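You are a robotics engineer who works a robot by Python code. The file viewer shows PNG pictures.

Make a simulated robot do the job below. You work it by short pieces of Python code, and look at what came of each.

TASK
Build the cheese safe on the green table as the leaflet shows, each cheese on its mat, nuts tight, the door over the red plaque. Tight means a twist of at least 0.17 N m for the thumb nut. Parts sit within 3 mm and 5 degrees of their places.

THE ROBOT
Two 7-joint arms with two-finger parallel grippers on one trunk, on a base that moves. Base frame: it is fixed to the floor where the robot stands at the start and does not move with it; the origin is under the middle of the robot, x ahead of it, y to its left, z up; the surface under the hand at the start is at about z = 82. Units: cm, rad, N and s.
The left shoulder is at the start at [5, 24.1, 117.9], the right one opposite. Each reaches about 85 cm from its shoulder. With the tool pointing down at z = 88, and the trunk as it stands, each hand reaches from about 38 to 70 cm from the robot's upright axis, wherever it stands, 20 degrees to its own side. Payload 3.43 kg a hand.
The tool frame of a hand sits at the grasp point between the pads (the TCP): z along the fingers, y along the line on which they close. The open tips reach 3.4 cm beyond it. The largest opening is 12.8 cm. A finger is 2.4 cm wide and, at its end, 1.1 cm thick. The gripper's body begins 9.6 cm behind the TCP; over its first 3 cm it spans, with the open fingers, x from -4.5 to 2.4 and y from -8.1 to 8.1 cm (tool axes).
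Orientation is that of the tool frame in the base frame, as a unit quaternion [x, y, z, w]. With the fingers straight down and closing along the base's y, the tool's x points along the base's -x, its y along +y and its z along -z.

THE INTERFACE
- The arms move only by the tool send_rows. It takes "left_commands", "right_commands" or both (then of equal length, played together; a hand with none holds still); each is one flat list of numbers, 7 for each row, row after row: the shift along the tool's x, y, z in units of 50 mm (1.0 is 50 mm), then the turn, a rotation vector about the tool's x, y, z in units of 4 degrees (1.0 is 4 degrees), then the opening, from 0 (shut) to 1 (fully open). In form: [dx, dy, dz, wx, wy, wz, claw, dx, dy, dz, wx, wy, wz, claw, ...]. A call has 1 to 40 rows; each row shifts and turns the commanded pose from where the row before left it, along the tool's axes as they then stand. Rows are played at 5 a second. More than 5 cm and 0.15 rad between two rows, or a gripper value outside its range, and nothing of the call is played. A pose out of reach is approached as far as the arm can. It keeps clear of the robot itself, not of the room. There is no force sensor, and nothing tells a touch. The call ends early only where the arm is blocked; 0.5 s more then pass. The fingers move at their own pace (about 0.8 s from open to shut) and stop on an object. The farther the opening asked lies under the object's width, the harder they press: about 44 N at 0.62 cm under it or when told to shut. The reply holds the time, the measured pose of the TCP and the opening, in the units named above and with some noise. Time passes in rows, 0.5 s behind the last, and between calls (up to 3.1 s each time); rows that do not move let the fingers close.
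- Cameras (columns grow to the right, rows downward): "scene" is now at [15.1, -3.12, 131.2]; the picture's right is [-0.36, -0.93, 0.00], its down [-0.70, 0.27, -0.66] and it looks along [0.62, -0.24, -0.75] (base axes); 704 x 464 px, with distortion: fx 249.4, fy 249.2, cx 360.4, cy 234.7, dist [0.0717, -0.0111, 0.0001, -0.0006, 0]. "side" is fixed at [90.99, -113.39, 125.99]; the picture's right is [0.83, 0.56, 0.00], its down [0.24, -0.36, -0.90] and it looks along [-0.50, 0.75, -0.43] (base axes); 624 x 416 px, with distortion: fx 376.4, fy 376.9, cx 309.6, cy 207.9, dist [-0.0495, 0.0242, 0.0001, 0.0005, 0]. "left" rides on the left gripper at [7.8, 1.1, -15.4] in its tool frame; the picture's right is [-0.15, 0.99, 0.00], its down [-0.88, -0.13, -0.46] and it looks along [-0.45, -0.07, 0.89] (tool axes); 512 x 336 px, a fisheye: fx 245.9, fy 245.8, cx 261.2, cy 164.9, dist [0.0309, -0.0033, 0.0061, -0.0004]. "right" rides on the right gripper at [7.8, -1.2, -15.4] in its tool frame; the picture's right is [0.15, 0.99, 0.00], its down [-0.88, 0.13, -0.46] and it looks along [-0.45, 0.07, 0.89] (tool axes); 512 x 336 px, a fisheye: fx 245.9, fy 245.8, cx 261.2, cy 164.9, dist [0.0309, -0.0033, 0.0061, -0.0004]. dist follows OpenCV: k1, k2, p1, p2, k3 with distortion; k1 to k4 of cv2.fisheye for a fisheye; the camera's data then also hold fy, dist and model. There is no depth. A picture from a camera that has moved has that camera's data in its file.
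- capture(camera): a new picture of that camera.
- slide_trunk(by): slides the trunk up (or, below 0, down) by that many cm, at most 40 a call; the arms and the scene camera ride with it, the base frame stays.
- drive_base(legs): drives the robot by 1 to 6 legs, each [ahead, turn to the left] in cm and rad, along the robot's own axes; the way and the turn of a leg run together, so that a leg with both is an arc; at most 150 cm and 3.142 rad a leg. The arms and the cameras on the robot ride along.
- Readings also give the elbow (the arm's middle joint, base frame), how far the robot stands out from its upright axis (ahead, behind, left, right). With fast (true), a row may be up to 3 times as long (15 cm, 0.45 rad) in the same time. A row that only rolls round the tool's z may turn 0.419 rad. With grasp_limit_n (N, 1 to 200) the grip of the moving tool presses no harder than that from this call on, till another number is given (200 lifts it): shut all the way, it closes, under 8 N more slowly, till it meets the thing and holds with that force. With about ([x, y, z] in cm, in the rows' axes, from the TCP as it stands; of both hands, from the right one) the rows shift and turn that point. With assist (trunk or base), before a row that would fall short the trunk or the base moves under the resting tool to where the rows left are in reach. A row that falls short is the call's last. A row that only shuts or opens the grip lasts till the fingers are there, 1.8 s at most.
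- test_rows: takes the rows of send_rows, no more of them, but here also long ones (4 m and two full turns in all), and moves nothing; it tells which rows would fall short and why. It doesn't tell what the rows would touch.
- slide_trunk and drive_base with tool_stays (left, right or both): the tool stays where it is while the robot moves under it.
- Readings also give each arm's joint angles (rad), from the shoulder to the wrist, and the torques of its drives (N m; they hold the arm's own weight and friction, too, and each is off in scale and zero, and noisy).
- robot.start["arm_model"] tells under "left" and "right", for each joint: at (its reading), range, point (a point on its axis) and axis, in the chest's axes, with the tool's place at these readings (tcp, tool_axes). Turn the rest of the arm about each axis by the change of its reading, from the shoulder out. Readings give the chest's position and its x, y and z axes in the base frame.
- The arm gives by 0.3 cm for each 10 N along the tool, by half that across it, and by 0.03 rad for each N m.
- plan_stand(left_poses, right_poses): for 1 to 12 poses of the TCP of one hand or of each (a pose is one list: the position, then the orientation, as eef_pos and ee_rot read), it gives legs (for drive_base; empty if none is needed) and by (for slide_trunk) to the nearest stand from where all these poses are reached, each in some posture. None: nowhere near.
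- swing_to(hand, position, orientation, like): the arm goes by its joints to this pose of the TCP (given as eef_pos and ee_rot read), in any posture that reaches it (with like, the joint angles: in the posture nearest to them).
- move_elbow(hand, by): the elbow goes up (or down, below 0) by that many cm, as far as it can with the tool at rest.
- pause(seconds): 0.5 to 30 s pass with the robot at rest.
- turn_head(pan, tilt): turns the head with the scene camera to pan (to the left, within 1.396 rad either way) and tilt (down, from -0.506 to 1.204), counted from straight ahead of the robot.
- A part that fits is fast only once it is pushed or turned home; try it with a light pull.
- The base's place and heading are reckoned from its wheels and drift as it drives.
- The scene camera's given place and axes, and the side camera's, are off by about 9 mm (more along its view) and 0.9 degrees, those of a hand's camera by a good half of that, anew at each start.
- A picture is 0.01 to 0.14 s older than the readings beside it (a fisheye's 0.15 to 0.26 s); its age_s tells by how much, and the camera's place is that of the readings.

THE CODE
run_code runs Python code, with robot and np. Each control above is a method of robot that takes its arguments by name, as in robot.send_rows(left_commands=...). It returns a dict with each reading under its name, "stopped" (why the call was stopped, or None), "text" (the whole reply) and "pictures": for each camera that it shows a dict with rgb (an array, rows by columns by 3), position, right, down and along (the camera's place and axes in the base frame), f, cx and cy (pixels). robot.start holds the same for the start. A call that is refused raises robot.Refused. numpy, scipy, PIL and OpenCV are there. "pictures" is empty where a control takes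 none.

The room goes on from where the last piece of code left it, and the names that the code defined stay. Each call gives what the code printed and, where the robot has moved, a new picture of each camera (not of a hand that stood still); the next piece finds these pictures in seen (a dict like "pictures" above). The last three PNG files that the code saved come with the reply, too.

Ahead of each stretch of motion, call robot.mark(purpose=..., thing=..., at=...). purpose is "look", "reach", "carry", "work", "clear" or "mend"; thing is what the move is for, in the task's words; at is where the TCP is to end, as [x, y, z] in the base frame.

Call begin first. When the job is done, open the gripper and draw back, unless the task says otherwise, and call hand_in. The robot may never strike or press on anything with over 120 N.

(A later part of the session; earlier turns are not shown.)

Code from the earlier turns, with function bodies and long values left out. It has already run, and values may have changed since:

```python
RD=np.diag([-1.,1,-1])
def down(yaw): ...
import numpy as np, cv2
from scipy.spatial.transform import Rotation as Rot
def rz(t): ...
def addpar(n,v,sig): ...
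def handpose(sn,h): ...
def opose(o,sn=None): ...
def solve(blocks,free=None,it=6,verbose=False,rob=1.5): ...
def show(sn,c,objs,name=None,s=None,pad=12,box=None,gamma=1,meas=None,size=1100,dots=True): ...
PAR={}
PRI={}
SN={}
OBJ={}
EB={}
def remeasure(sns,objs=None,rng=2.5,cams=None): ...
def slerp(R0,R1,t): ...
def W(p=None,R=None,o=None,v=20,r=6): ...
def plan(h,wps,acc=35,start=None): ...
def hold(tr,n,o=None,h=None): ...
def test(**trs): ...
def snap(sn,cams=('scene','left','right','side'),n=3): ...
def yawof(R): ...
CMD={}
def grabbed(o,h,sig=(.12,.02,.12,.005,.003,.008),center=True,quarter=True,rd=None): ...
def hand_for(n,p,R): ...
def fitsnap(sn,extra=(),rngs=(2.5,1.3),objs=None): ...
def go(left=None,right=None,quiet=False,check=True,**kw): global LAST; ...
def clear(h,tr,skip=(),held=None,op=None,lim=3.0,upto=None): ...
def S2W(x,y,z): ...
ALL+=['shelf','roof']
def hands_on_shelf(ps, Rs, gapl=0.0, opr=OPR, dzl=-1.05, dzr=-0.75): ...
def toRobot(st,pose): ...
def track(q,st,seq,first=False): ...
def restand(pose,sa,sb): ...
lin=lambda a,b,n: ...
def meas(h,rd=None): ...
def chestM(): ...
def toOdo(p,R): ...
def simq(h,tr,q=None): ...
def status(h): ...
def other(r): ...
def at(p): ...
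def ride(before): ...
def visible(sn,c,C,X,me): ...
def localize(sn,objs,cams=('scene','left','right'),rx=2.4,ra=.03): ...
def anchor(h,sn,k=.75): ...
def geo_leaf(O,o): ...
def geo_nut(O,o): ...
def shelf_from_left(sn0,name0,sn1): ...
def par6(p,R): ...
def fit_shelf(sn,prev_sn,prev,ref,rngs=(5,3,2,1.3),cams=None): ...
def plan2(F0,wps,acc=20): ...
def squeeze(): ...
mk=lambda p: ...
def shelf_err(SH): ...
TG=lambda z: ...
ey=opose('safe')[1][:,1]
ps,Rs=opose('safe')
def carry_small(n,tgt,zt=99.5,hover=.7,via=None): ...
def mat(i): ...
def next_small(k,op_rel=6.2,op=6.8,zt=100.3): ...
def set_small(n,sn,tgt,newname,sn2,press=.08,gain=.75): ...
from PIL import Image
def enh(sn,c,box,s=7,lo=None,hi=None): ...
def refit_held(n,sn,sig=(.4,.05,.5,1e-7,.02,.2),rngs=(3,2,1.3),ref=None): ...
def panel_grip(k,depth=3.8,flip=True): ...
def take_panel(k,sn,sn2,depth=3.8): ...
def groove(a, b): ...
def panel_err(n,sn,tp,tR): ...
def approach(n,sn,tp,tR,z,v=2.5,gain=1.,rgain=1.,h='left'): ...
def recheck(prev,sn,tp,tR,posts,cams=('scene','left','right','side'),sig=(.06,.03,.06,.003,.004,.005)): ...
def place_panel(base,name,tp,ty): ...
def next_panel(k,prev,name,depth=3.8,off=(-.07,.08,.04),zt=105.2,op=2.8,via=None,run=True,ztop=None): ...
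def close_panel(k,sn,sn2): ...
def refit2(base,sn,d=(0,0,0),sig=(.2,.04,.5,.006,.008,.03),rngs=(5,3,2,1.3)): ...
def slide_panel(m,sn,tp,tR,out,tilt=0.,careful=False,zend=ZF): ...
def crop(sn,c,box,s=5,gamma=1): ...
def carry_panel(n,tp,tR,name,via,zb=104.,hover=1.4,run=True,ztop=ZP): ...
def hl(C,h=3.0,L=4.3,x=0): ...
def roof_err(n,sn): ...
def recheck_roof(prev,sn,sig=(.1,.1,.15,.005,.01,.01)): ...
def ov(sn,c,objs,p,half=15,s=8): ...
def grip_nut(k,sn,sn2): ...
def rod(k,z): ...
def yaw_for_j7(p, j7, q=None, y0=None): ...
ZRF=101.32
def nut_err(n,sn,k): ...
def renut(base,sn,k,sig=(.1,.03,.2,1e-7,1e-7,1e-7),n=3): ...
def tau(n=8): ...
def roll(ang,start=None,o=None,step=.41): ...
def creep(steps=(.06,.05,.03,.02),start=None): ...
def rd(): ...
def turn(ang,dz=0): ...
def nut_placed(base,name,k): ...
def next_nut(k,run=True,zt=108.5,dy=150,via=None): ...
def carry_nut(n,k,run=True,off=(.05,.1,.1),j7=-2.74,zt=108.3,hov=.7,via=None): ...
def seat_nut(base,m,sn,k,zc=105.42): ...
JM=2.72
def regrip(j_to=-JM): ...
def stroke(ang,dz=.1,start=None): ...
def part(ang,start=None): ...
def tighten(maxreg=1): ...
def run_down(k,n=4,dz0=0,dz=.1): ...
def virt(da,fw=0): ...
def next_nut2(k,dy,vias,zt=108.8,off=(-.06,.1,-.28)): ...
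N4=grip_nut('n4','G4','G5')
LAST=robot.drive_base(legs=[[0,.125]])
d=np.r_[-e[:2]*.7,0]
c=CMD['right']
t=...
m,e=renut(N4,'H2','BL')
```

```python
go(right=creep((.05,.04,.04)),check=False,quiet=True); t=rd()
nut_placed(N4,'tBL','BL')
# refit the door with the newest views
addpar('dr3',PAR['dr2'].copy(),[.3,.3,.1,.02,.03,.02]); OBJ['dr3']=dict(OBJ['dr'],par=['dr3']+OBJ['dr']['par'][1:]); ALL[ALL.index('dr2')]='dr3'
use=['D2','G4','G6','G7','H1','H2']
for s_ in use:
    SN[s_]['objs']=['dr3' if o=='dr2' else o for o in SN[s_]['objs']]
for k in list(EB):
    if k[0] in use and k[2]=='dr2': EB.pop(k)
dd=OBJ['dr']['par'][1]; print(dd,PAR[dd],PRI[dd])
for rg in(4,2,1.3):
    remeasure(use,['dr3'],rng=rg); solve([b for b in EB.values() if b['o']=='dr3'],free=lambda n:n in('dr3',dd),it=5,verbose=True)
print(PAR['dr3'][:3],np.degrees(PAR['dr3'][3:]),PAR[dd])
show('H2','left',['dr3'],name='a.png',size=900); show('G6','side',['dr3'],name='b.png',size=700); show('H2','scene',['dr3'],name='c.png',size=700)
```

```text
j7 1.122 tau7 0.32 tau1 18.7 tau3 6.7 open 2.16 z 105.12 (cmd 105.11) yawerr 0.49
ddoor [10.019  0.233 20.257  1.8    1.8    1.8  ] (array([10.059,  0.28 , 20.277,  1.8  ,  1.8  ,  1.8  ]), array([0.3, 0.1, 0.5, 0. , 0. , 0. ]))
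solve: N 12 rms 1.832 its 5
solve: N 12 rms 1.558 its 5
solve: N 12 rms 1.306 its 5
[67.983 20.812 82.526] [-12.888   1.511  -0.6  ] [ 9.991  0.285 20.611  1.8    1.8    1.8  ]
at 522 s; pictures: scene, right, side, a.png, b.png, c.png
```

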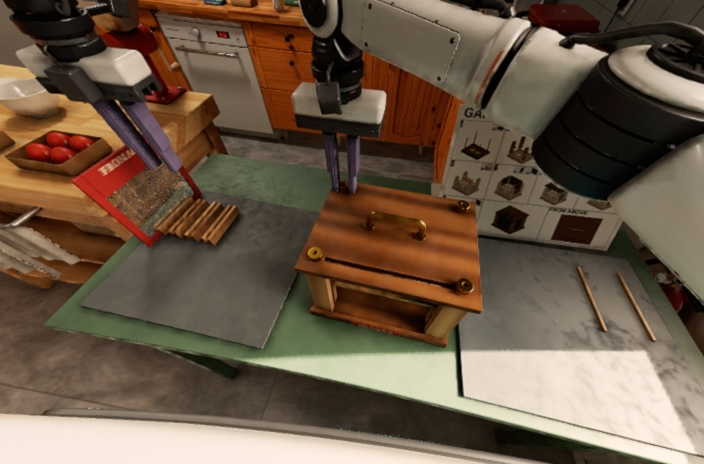

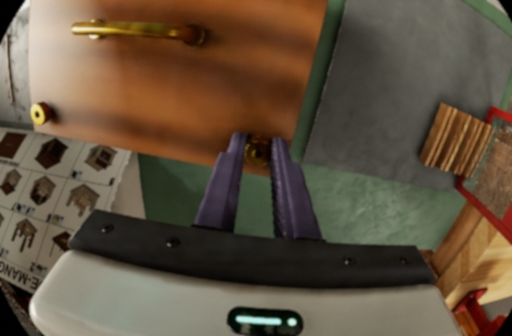

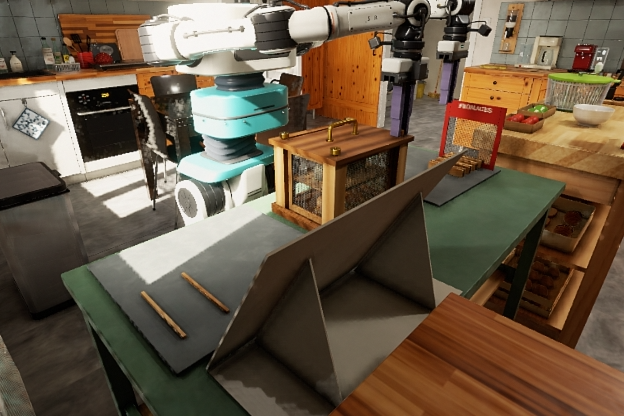

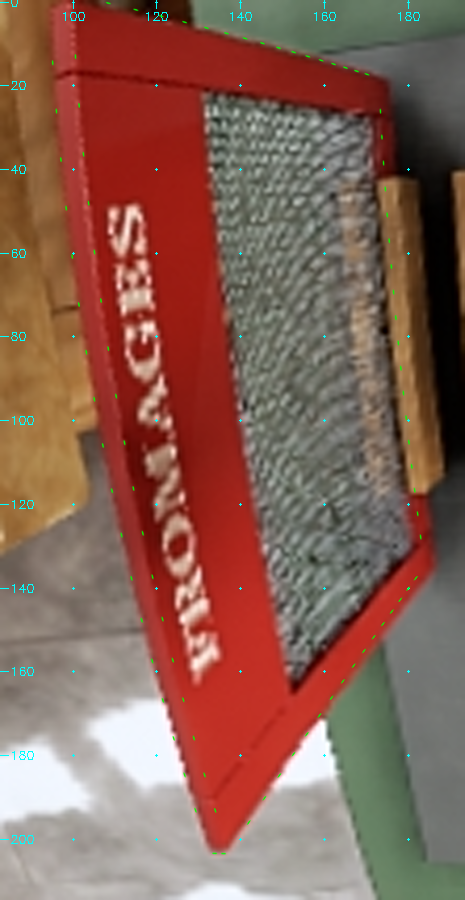

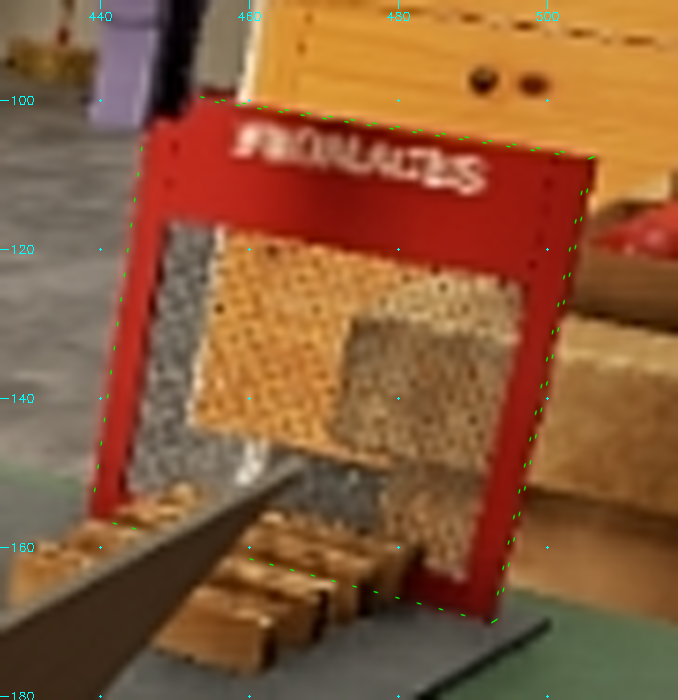

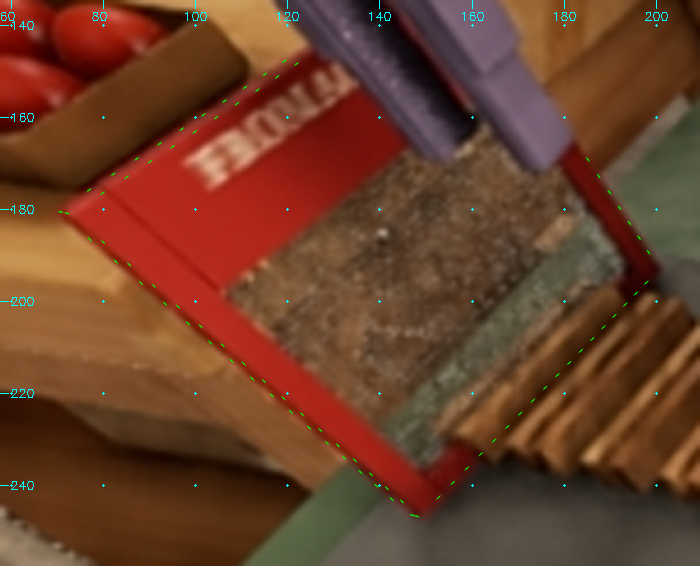

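```python
PAR['ddoor'][2]=20.45; PAR['dr3'][2]=82.68
cr=CMD['right']; relr=(cr[0],cr[1],3.6); CMD['right']=relr; RW=S2W(-1,-33,107)
trr=plan('right',[W(np.r_[cr[0][:2],109.3],r=1.5,v=10),W(S2W(7.5,-8,109.3),r=8,v=22),W(RW,down(-12.6),v=22)]); simq('right',trr); clear('right',trr); CMD['right']=cr
pd_,Rd_=opose('dr3'); top=pd_+Rd_@[0,0,20.45]; print(top)
gd=np.r_[pd_[:2]*.8+top[:2]*.2,top[2]-2.4+3.4]; gdR=down(np.degrees(PAR['dr3'][3])+180); hovd=gd+[0,0,3.6]
cl=CMD['left']; trl=plan('left',[W(hovd+[0,0,.6],gdR,3.4,r=.5,v=16),W(hovd,v=5)]); q=simq('left',trl); clear('left',trl)
CMD['left']=(gd,gdR,0); RDOOR=down(np.degrees(PAR['safe'][3])+90)
for via in([(np.r_[S2W(4,49,0)[:2],116],None,5),(S2W(-2,28,125.5),RDOOR,6),(S2W(-8.3,10,125.5),None,6)],[(np.r_[S2W(4,49,0)[:2],116],None,5),(S2W(2,26,125.5),RDOOR,6),(S2W(-8.3,6,125.5),None,4)]):
    tr=plan('left',[W(gd+[0,0,2.5],r=.2,v=4),W(gd+[0,0,6],r=2.5,v=12)]+[W(p,R,r=r_,v=16) for p,R,r_ in via]+[W(S2W(-8.3,0,125.5),r=1),W(S2W(-8.3,0,124)),W(S2W(-8.3,0,105))],acc=22); simq('left',tr,q)
CMD['left']=cl
```

```text
sim right rows 15 maxerr 0.00 margins [1.23 0.19 1.09 0.45 1.12 0.22 1.78] end [ 1.72  1.31 -1.45  2.06  1.73 -1.79  0.9 ]
 clearances [(('fing', 'roofP'), (0.7, 0)), (('fing', 'tBL'), (0.7, 0)), (('fing', 'rods'), (1.5, 0)), (('fing', 'qBL'), (1.9, 0)), (('fing', 'pB'), (2.1, 0)), (('fing', 'pL'), (2.5, 0)), (('fing', 'tBR'), (2.6, 8))]
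[ 67.769  20.273 103.122]
 sim left rows 8 maxerr 0.00 margins [0.91 1.17 0.55 0.46 1.54 0.33 2.57] end [ 1.85  0.76 -1.94  0.49 -1.32  1.67 -0.43]
 clearances [(('fing', 'dr3'), (1.5, 7))]
 sim left rows 36 maxerr 0.00 margins [0.62 0.59 0.63 0.43 1.49 0.06 2.18] end [ 2.07  0.19 -1.84  1.89 -1.14  1.28 -0.13]
 sim left rows 36 maxerr 0.00 margins [0.63 0.59 0.63 0.43 1.49 0.08 2.14] end [ 2.07  0.19 -1.84  1.89 -1.14  1.28 -0.13]
at 522 s; pictures: none, as the robot has not moved
```

```python
robot.mark(purpose='clear',thing='thumb nut',at=at(RW)); go(right=[relr],quiet=True)
robot.mark(purpose='reach',thing='door',at=at(gd))
go(left=hold([],len(trr)-len(trl),h='left')+hold(trl,1),right=hold(trr,1),grasp_limit_n=200)
snap('H3',n=3); fitsnap('H3',['dr3','tBL'],rngs=(3,2,1.3)); print(PAR['dr3'][:3],np.degrees(PAR['dr3'][3:]),'tBL',PAR['tBL']-rod('BL',ZRF))
hp,hR=handpose('H3','left'); print('off',hp-CMD['left'][0],np.degrees(Rot.from_matrix(hR@gdR.T).as_rotvec()))
show('H3','left',['dr3'],name='a.png',size=900); show('H3','scene',['safe','roofP','qFL','qFR','tFL','tFR','tBR','tBL'],name='b.png'); show('H3','right',['safe','roofP','qFR','qBR','tFR','tBR','pR'],name='c.png',size=900)
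```

```text
left t 525.9 at [ 67.8   20.78 107.73] meas-cmd [-0.14  0.07  0.  ] rot(deg) [-0.25 -0.34  0.31] open 3.43 chest z 122.28 
   q [1.862, 0.777, -1.976, 0.515, -1.293, 1.649, -0.421] tau [18.01, -3.21, 2.78, -1.39, 0.03, -0.15, -0.05]
right t 525.9 at [ 41.26 -66.83 106.74] meas-cmd [-0.03 -0.07 -0.26] rot(deg) [ 0.18 -0.39 -0.1 ] open 3.52 chest z 122.28 
   q [1.595, 1.314, -1.321, 2.063, 1.707, -1.799, 0.899] tau [9.26, -0.45, 7.77, -1.58, -0.06, -0.15, 0.06]
[67.974 20.789 82.657] [-12.889   1.399  -0.559] tBL [-0.004  0.085  0.309]
off [-0.21  -0.084 -0.124] [-0.481 -0.322  0.222]
at 526 s; pictures: scene, right, left, side, a.png, b.png, c.png
```

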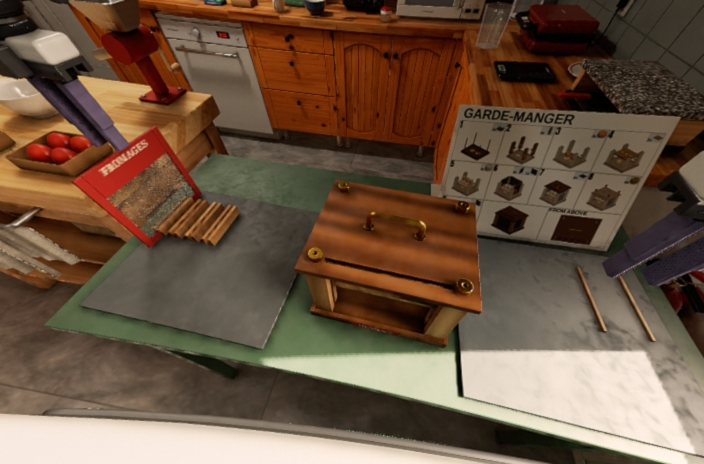

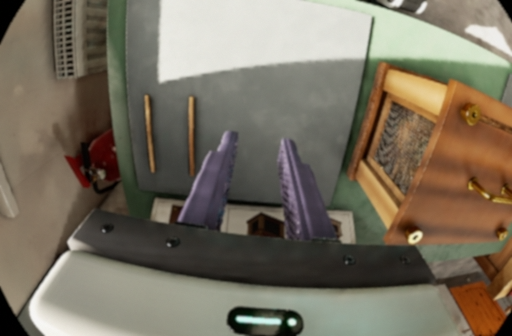

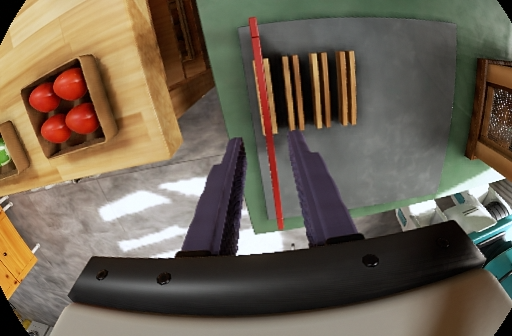

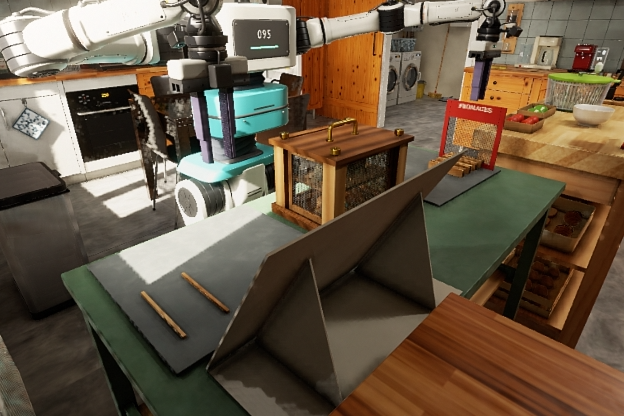

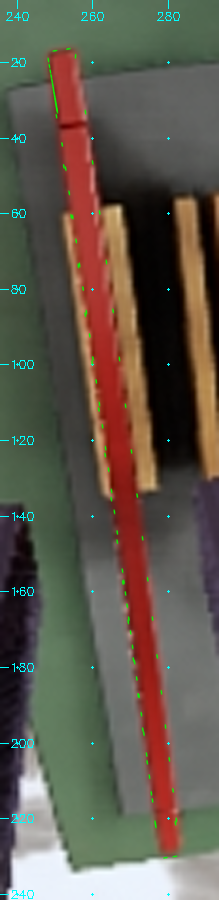

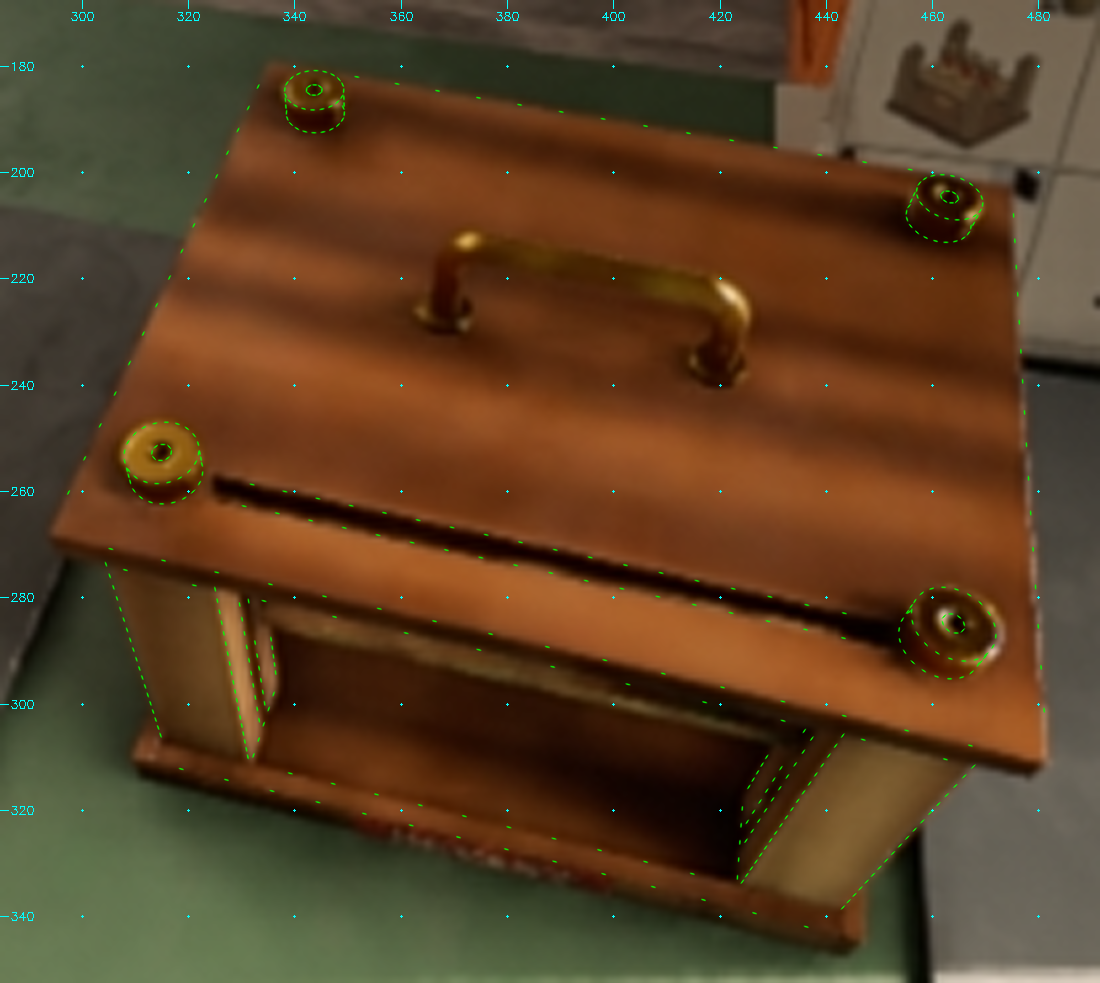

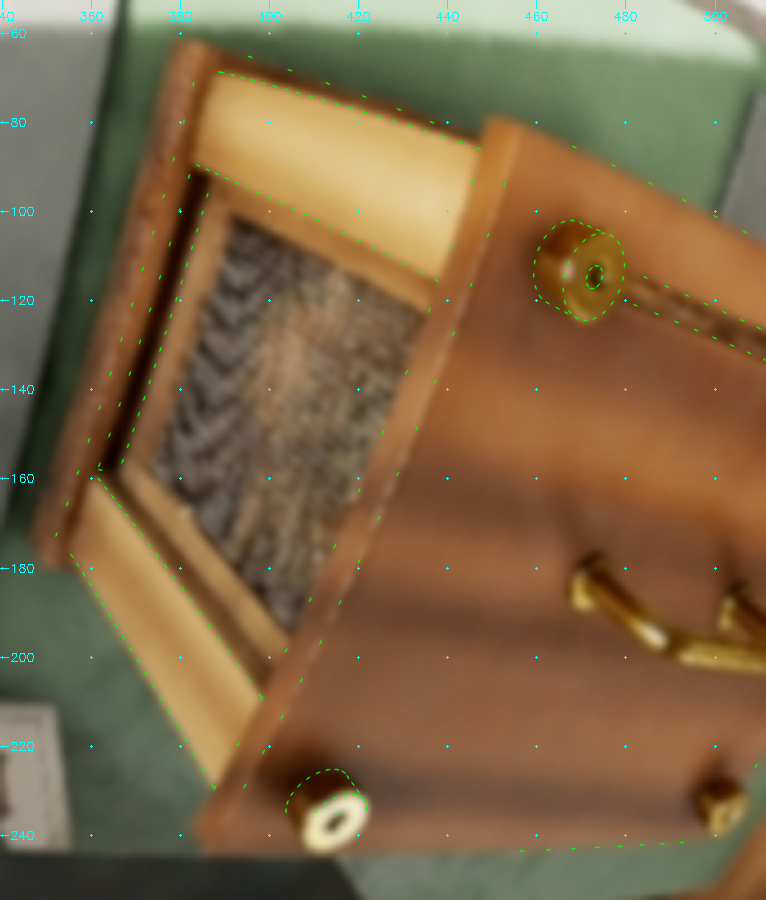

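```python
pd_,Rd_=opose('dr3'); top=pd_+Rd_@[0,0,20.45]; gd=np.r_[pd_[:2]*.7+top[:2]*.3,top[2]-2.4+3.4]; gdR=down(np.degrees(PAR['dr3'][3])+180)
c=CMD['left']; off=hp-c[0]; dR=slerp(np.eye(3),gdR@hR.T,.9)
go(left=hold(hold(plan('left',[W(gd-off*.8,dR@c[1],v=7)]),1),3,o=0)); assert .3<LAST['left_opening']<.7
DR=grabbed('dr3','left',sig=(.15,.03,.15,.006,.008,.012)); PAR[DR][4]=0; PRI[DR][0][4]=0
hp,hR=meas('left'); l=(hR@RD).T@(top-hp); PAR[DR][0]=PRI[DR][0][0]=((hR@RD).T@(pd_-hp))[0]
snap('H4',n=3); m=refit2(DR,'H4',sig=(.2,.06,.2,.008,.012,.015)); PAR[DR][:]=PAR[m]
show('H4','left',[m],name='a.png',size=800); show('H4','scene',[m],name='b.png',size=700); show('H4','side',[m],name='c.png',size=700)
prf,Rrf=opose('roofP'); gm,gy=groove('qFL','qFR'); sl=prf+Rrf@[-PAR['droof'][3],0,0]; print(Rs.T@(gm-ps),Rs.T@(sl-ps),np.degrees(gy),np.degrees(PAR['roofP'][3])-90)
tp=(gm+sl)/2; ty=(gy+PAR['roofP'][3]-np.pi/2)/2; tR=rz(ty)
```

```text
left t 528.2 at [ 68.02  20.6  104.11] meas-cmd [-0.06 -0.1  -0.08] rot(deg) [-0.93 -0.13  0.26] open 0.5 chest z 122.28 
   q [1.791, 0.784, -1.963, 0.525, -1.283, 1.593, -0.422] tau [17.32, -1.22, 2.14, -2.04, -0.63, -0.16, -0.22]
in hand before squeeze [  0.073  -0.364 -21.455] 179.9310040901867 [-0.035  0.005]
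dr3h_H4 [ -0.012  -0.071 -21.563] [180.2    -0.197   0.345] hand corr [-0.039  0.104  0.021]
[-8.321 -0.015  0.069] [-8.296  0.024 17.71 ] -102.81101801066383 -102.62905401538667
at 528 s; pictures: scene, left, side, a.png, b.png, c.png
```

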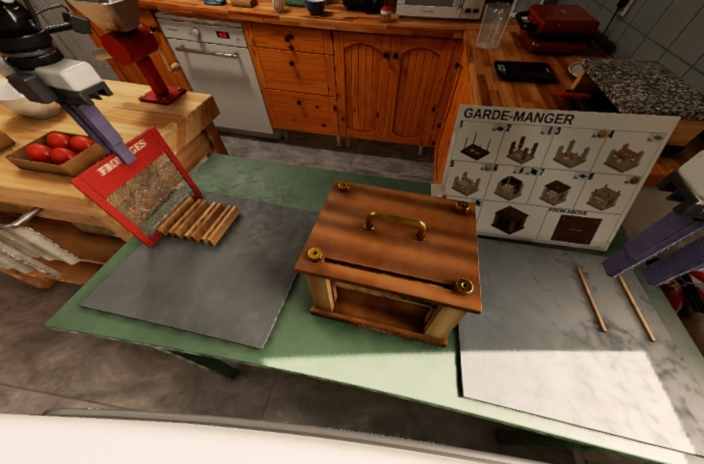

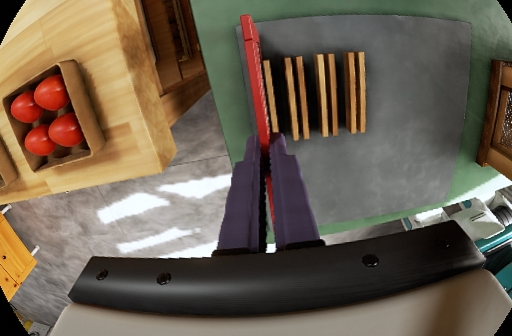

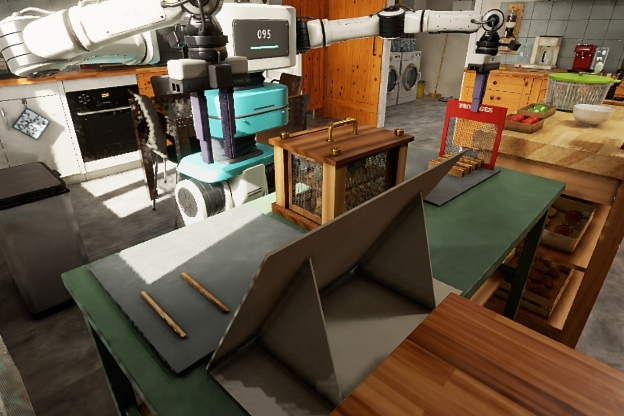

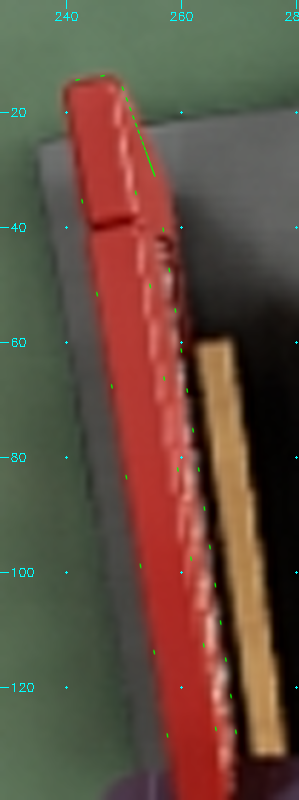

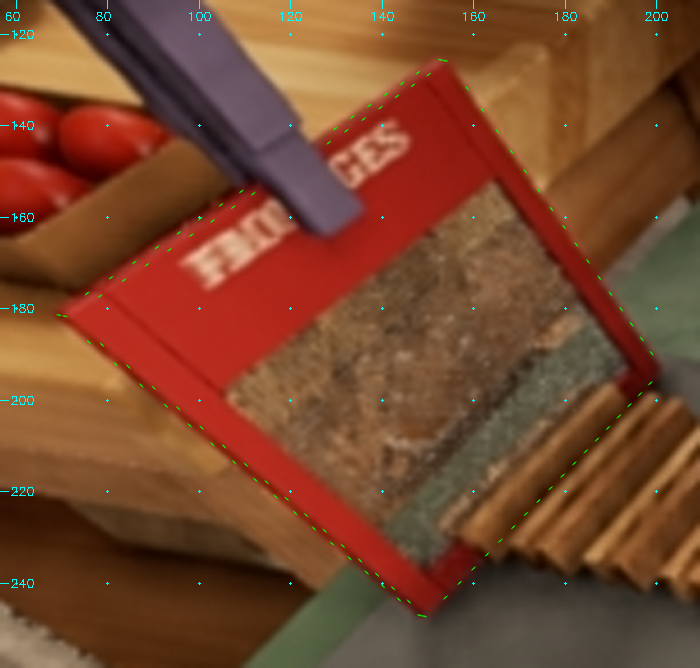

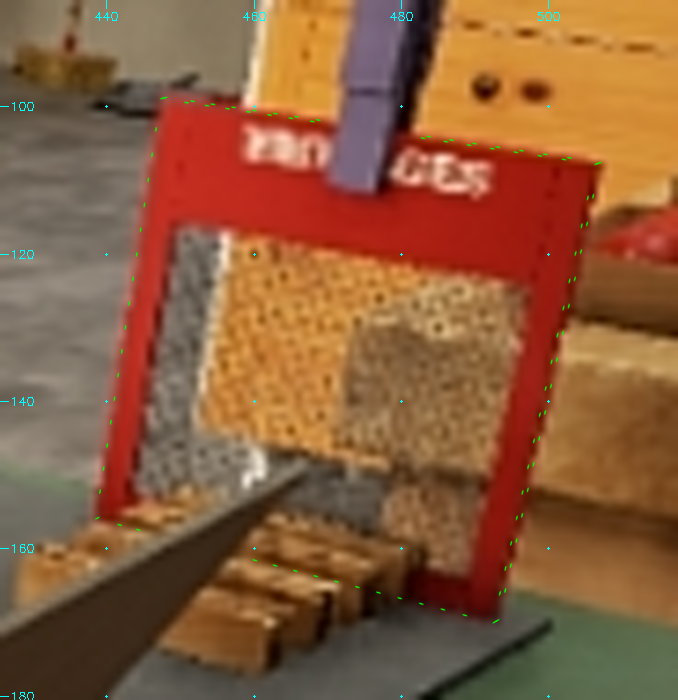

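```python
PAR[DR][1]=0.03; PAR[DR][4]=0; PAR[DR][2]=-21.5
hp,hR=hand_for(DR,np.r_[tp[:2],ZRF+1.7],tR); c=CMD['left']; zt=hp[2]+1.1; print(hp,yawof(hR),zt)
c0=c[0]-ey*.25
wps=[W(c0+[0,0,.3],r=.1,v=2),W(c0+[0,0,2.6],r=.2,v=4),W(c0+[0,0,6]-ey*.5,r=2.5,v=10),W(np.r_[S2W(4,48,0)[:2],116],r=5,v=15),W(S2W(2,27,zt),hR,r=6,v=15),W(S2W(-4.5,8,zt),r=5,v=14),W(np.r_[hp[:2],zt],r=.8,v=10),W(hp,v=4)]
tr=plan('left',wps,acc=20); simq('left',tr); res=clear('left',tr,held=DR,op=.6); print(test(left=tr+plan('left',[W(hp-[0,0,19])],start=tr[-1])))
print(np.array([np.r_[Rs.T@(t[0]-ps)+[0,0,ps[2]],yawof(t[1])] for t in tr]).round(1)[::2])
```

```text
[ 41.362 -33.081 124.52 ] 77.08022462575558 125.61968296842107
 sim left rows 34 maxerr 0.00 margins [0.62 0.58 0.6  0.46 1.5  0.07 2.1 ] end [ 2.34  0.18 -1.62  1.54 -0.82  1.68 -0.32]
 clearances [(('held', 'tFL'), (0.4, 33)), (('held', 'tFR'), (0.5, 33)), (('held', 'roofP'), (1.4, 24)), (('held', 'rods'), (1.4, 33)), (('held', 'rackbk'), (2.7, 1)), (('held', 'qFL'), (2.9, 33)), (('held', 'qFR'), (2.9, 33))]
every row is in reach
[[  6.1  58.1 104.4 166.9]
 [  6.1  58.  105.8 166.9]
 [  6.1  57.8 107.8 166.9]
 [  5.6  55.4 111.4 166.9]
 [  4.5  50.4 114.5 166.3]
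 [  3.8  45.4 117.2 155.8]
 [  3.4  41.8 118.8 140.4]
 [  3.1  38.2 120.5 125. ]
 [  2.7  34.6 122.1 109.5]
 [  2.4  31.  123.8  94.1]
 [  1.5  26.1 125.3  80.4]
 [ -0.1  20.8 125.6  77.1]
 [ -1.9  15.5 125.6  77.1]
 [ -3.7  10.4 125.6  77.1]
 [ -5.5   6.  125.6  77.1]
 [ -7.2   2.3 125.6  77.1]
 [ -8.3  -0.1 124.9  77.1]]
at 528 s; pictures: scene, side
```

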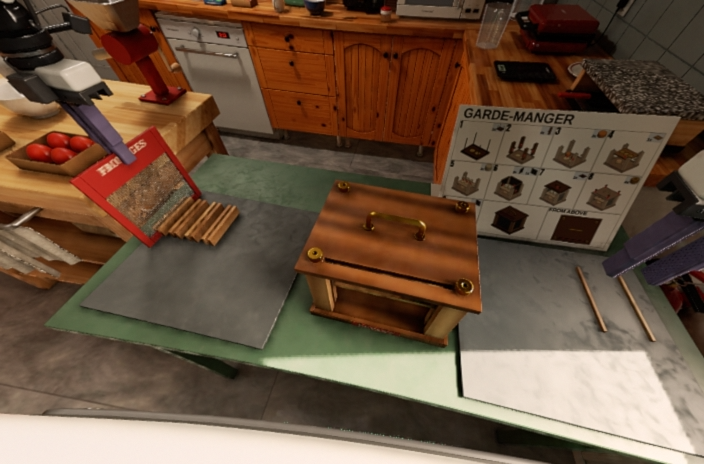

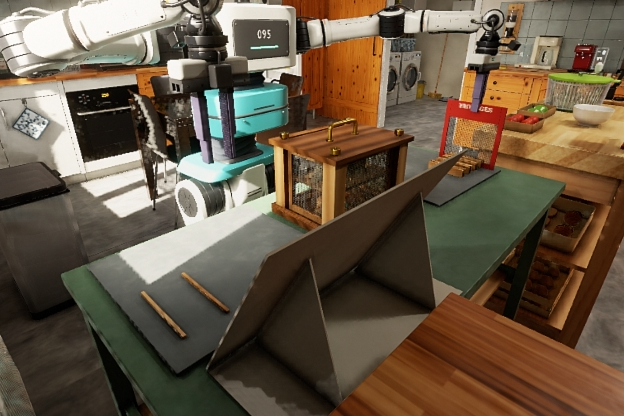

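```python
hp,hR=hand_for(DR,np.r_[tp[:2],ZRF+2.15],tR); zt=hp[2]+.7
wps=[W(c0+[0,0,.3],r=.1,v=2),W(c0+[0,0,2.6],r=.2,v=4),W(c0+[0,0,6]-ey*.5,r=2.5,v=10),W(np.r_[S2W(4,48,0)[:2],116],r=5,v=15),W(S2W(1.2,27,zt),hR,r=5,v=15),W(S2W(-4.3,13,zt),r=5,v=14),W(np.r_[hp[:2],zt],r=.6,v=11),W(hp,v=4)]
tr=plan('left',wps,acc=20); simq('left',tr); res=clear('left',tr,held=DR,op=.6); assert all(v[0]>.6 for v in res.values())
robot.mark(purpose='carry',thing='door',at=at(np.r_[hp[:2],105.2])); go(left=hold(tr,2))
snap('H5',n=4); m=refit2(DR,'H5'); 
for rg in(2,1.3):
    remeasure(['H5'],[m],rng=rg); solve([b for b in EB.values() if b['sn']=='H5'],free=lambda k:k.endswith('@H5') or k in(m,'ddoor'),it=5)
print(PAR['ddoor'],PAR[m][:3]); panel_err(m,'H5',tp,tR)
show('H5','left',[m,'roofP','tFR'],name='a.png',box=(215,0,305,90),size=800); show('H5','scene',[m,'roofP','tFL','tFR'],name='b.png'); show('H5','right',[m,'roofP','tFR'],name='c.png',box=(440,70,512,160),size=800)
```

```text
sim left rows 34 maxerr 0.00 margins [0.62 0.58 0.6  0.46 1.5  0.07 2.11] end [ 2.34  0.18 -1.62  1.53 -0.81  1.69 -0.33]
 clearances [(('held', 'tFL'), (0.8, 33)), (('held', 'tFR'), (0.9, 33)), (('held', 'rods'), (1.7, 33)), (('held', 'roofP'), (2.1, 33)), (('held', 'rackbk'), (2.7, 1))]
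left t 535.5 at [ 41.22 -33.13 124.87] meas-cmd [-0.14 -0.05 -0.1 ] rot(deg) [-0.38 -0.26  0.3 ] open 0.49 chest z 122.49 
   q [2.365, 0.182, -1.651, 1.548, -0.798, 1.658, -0.333] tau [12.67, 3.07, 4.91, -3.41, 0.0, 0.06, -0.08]
dr3h_H5 [  0.175  -0.032 -21.519] [179.971  -0.072  -0.088] hand corr [0.069 0.008 0.06 ]
[ 9.987  0.283 20.48   1.8    1.8    1.8  ] [  0.175  -0.033 -21.539]
bottom centre err (along, across) [0.011 0.103] z 103.4 rot [ 0.41 -0.06  0.12]
at 536 s; pictures: scene, left, side, a.png, b.png, c.png
```

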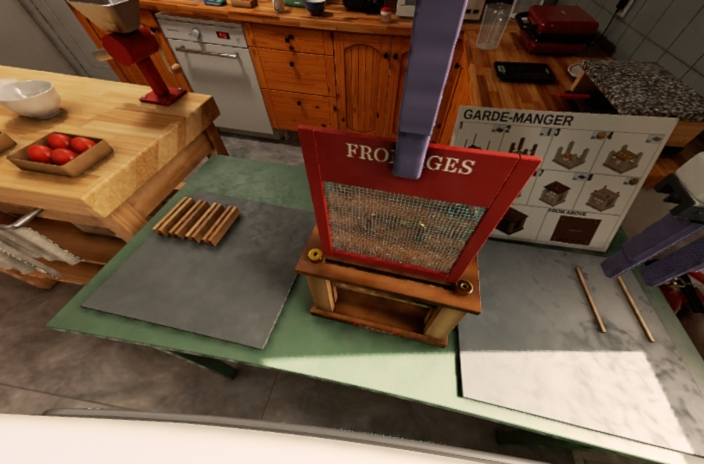

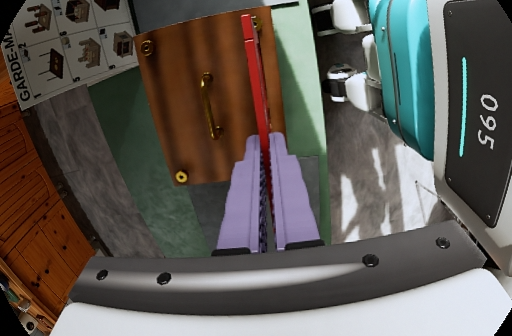

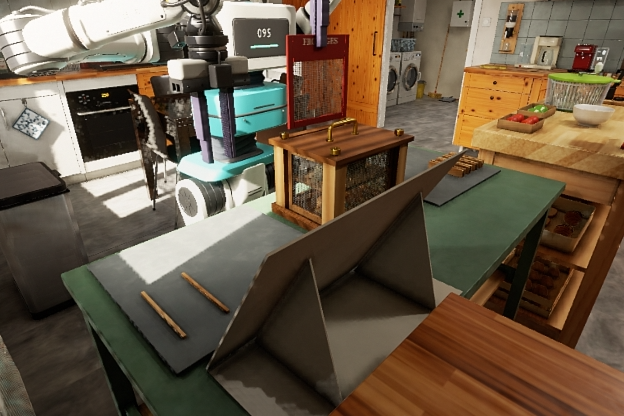

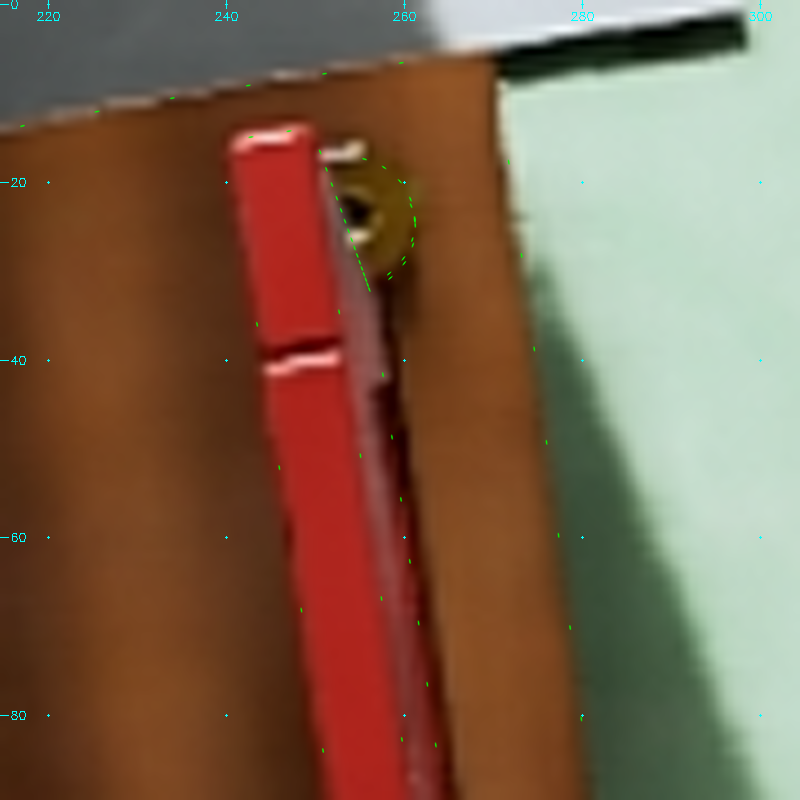

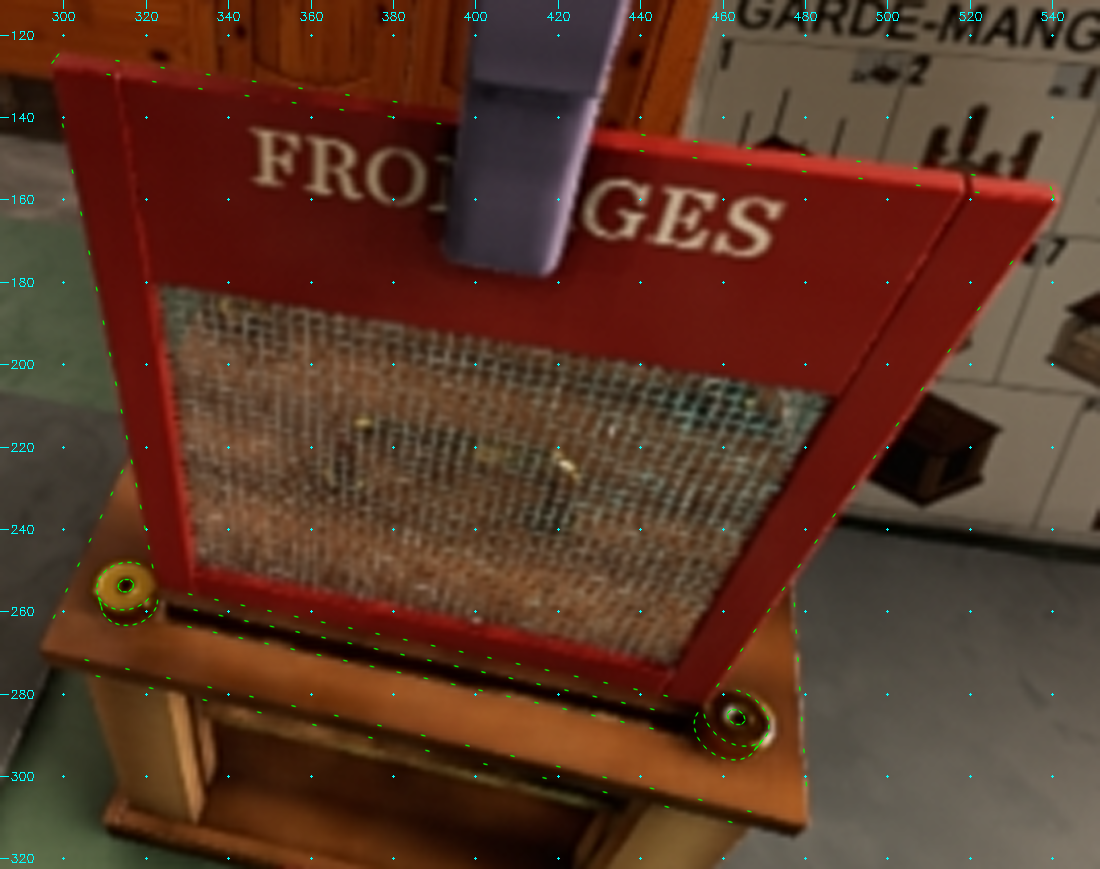

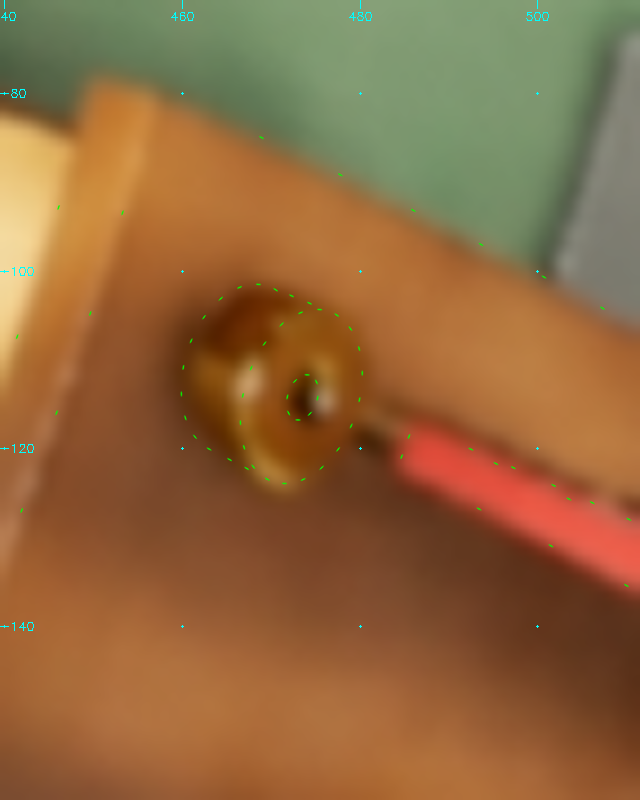

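```python
hp,hR=approach(m,'H5',tp,tR,ZRF+.38,gain=.7,rgain=.8)
go(left=hold(plan('left',[W(hp,hR,v=2.2)],acc=8),2))
m=recheck(m,'H6',tp,tR,None,sig=(.1,.04,.2,.003,.004,.01))
show('H6','left',[m,'roofP','tFR'],name='a.png',box=(230,0,285,60),size=700); show('H6','scene',[m,'roofP','tFL','tFR'],name='b.png',box=(300,235,485,305),size=1400); show('H6','right',[m,'roofP','tFR'],name='c.png',box=(455,95,512,145),size=700)
```

```text
left t 537.2 at [ 41.39 -33.08 123.14] meas-cmd [-0.02  0.02 -0.13] rot(deg) [-0.33 -0.56  0.33] open 0.49 chest z 122.49 
   q [2.342, 0.19, -1.663, 1.592, -0.82, 1.623, -0.319] tau [13.42, 1.88, 5.2, -3.5, 0.05, 0.0, -0.06]
dr3h_H6 [  0.199  -0.034 -21.53 ] [179.923  -0.067  -0.192] hand corr [ 0.01  -0.015  0.028]
bottom centre err (along, across) [-0.116  0.224] z 101.67 rot [0.33 0.12 0.11]
at 537 s; pictures: scene, left, side, a.png, b.png, c.png
```

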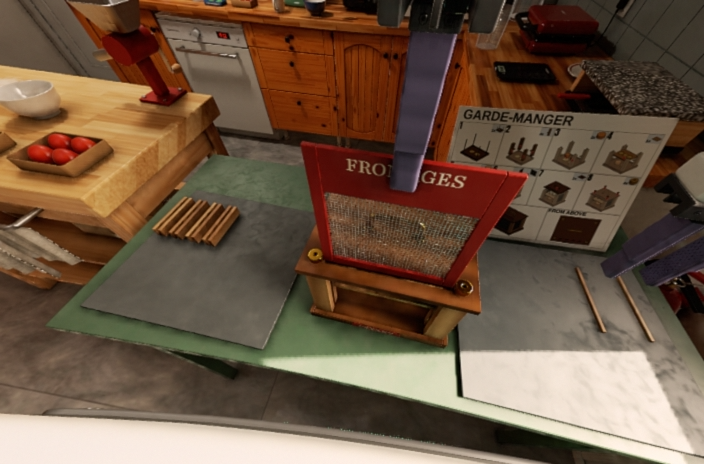

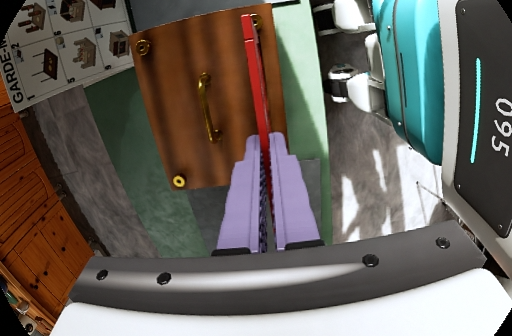

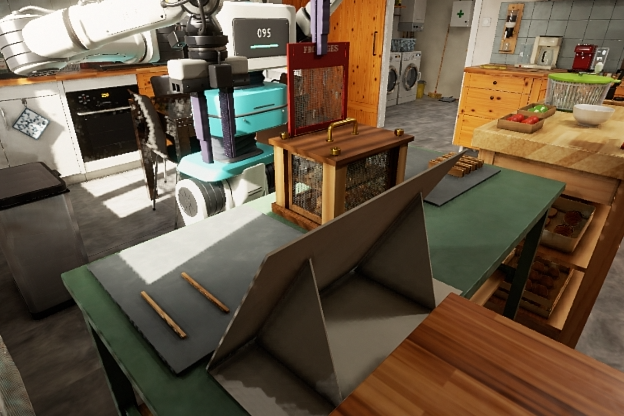

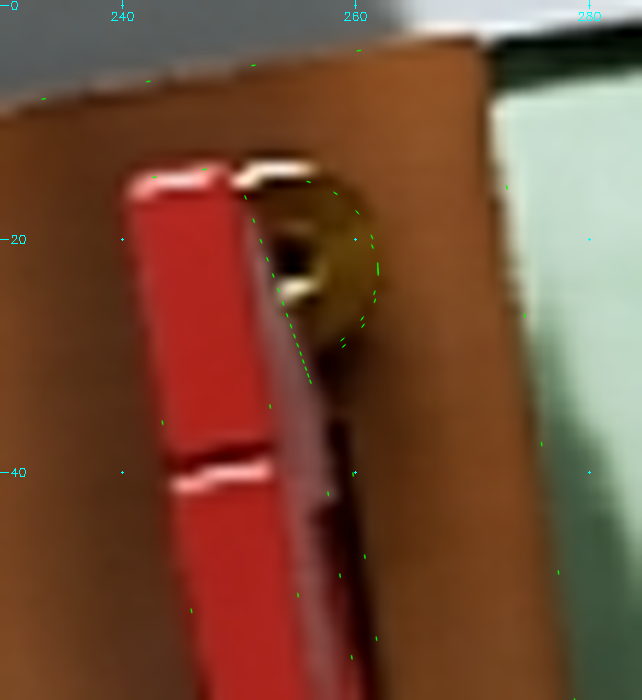

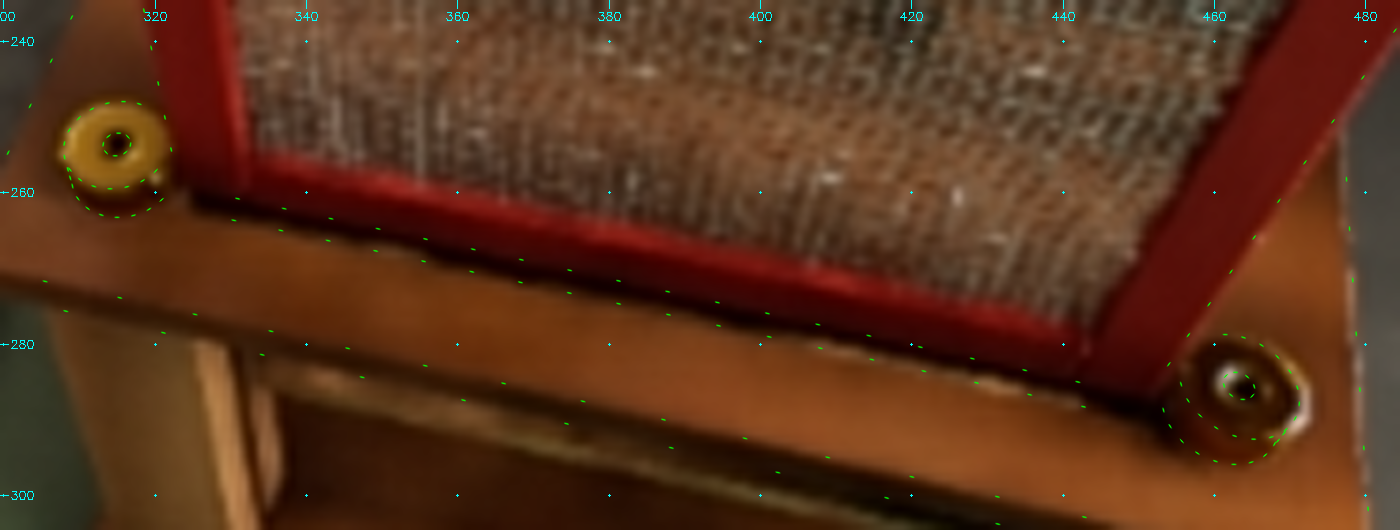

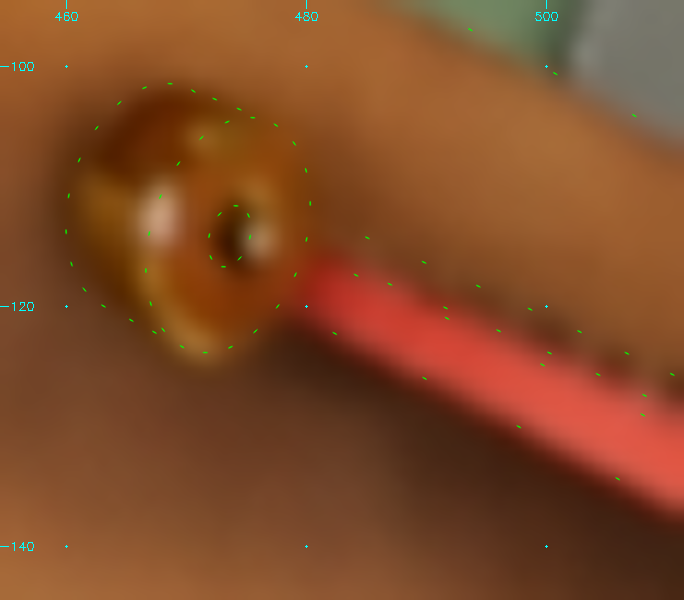

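```python
hp,hR=approach(m,'H6',tp,tR,ZRF+.28,gain=.7,rgain=0)
go(left=hold(plan('left',[W(hp,hR,v=1)],acc=8),2))
m=recheck(m,'H7',tp,tR,None,sig=(.1,.04,.2,.003,.004,.01))
show('H7','scene',[m,'roofP','tFL','tFR'],name='b.png',box=(300,235,485,305),size=1400); show('H7','right',[m,'roofP','tFR'],name='c.png',box=(455,95,512,145),size=700)
```

```text
left t 922.8 at [ 41.39 -33.11 123.15] meas-cmd [ 0.15  0.03 -0.05] rot(deg) [-0.47 -0.56  0.33] open 0.49 chest z 122.49 
   q [2.342, 0.19, -1.663, 1.592, -0.82, 1.621, -0.319] tau [13.12, 2.39, 5.27, -3.46, 0.1, -0.03, -0.04]
dr3h_H7 [  0.191  -0.03  -21.524] [179.908  -0.049  -0.179] hand corr [0.013 0.013 0.018]
bottom centre err (along, across) [-0.1   0.23] z 101.67 rot [0.33 0.08 0.09]
at 923 s; pictures: scene, side, b.png, c.png
```

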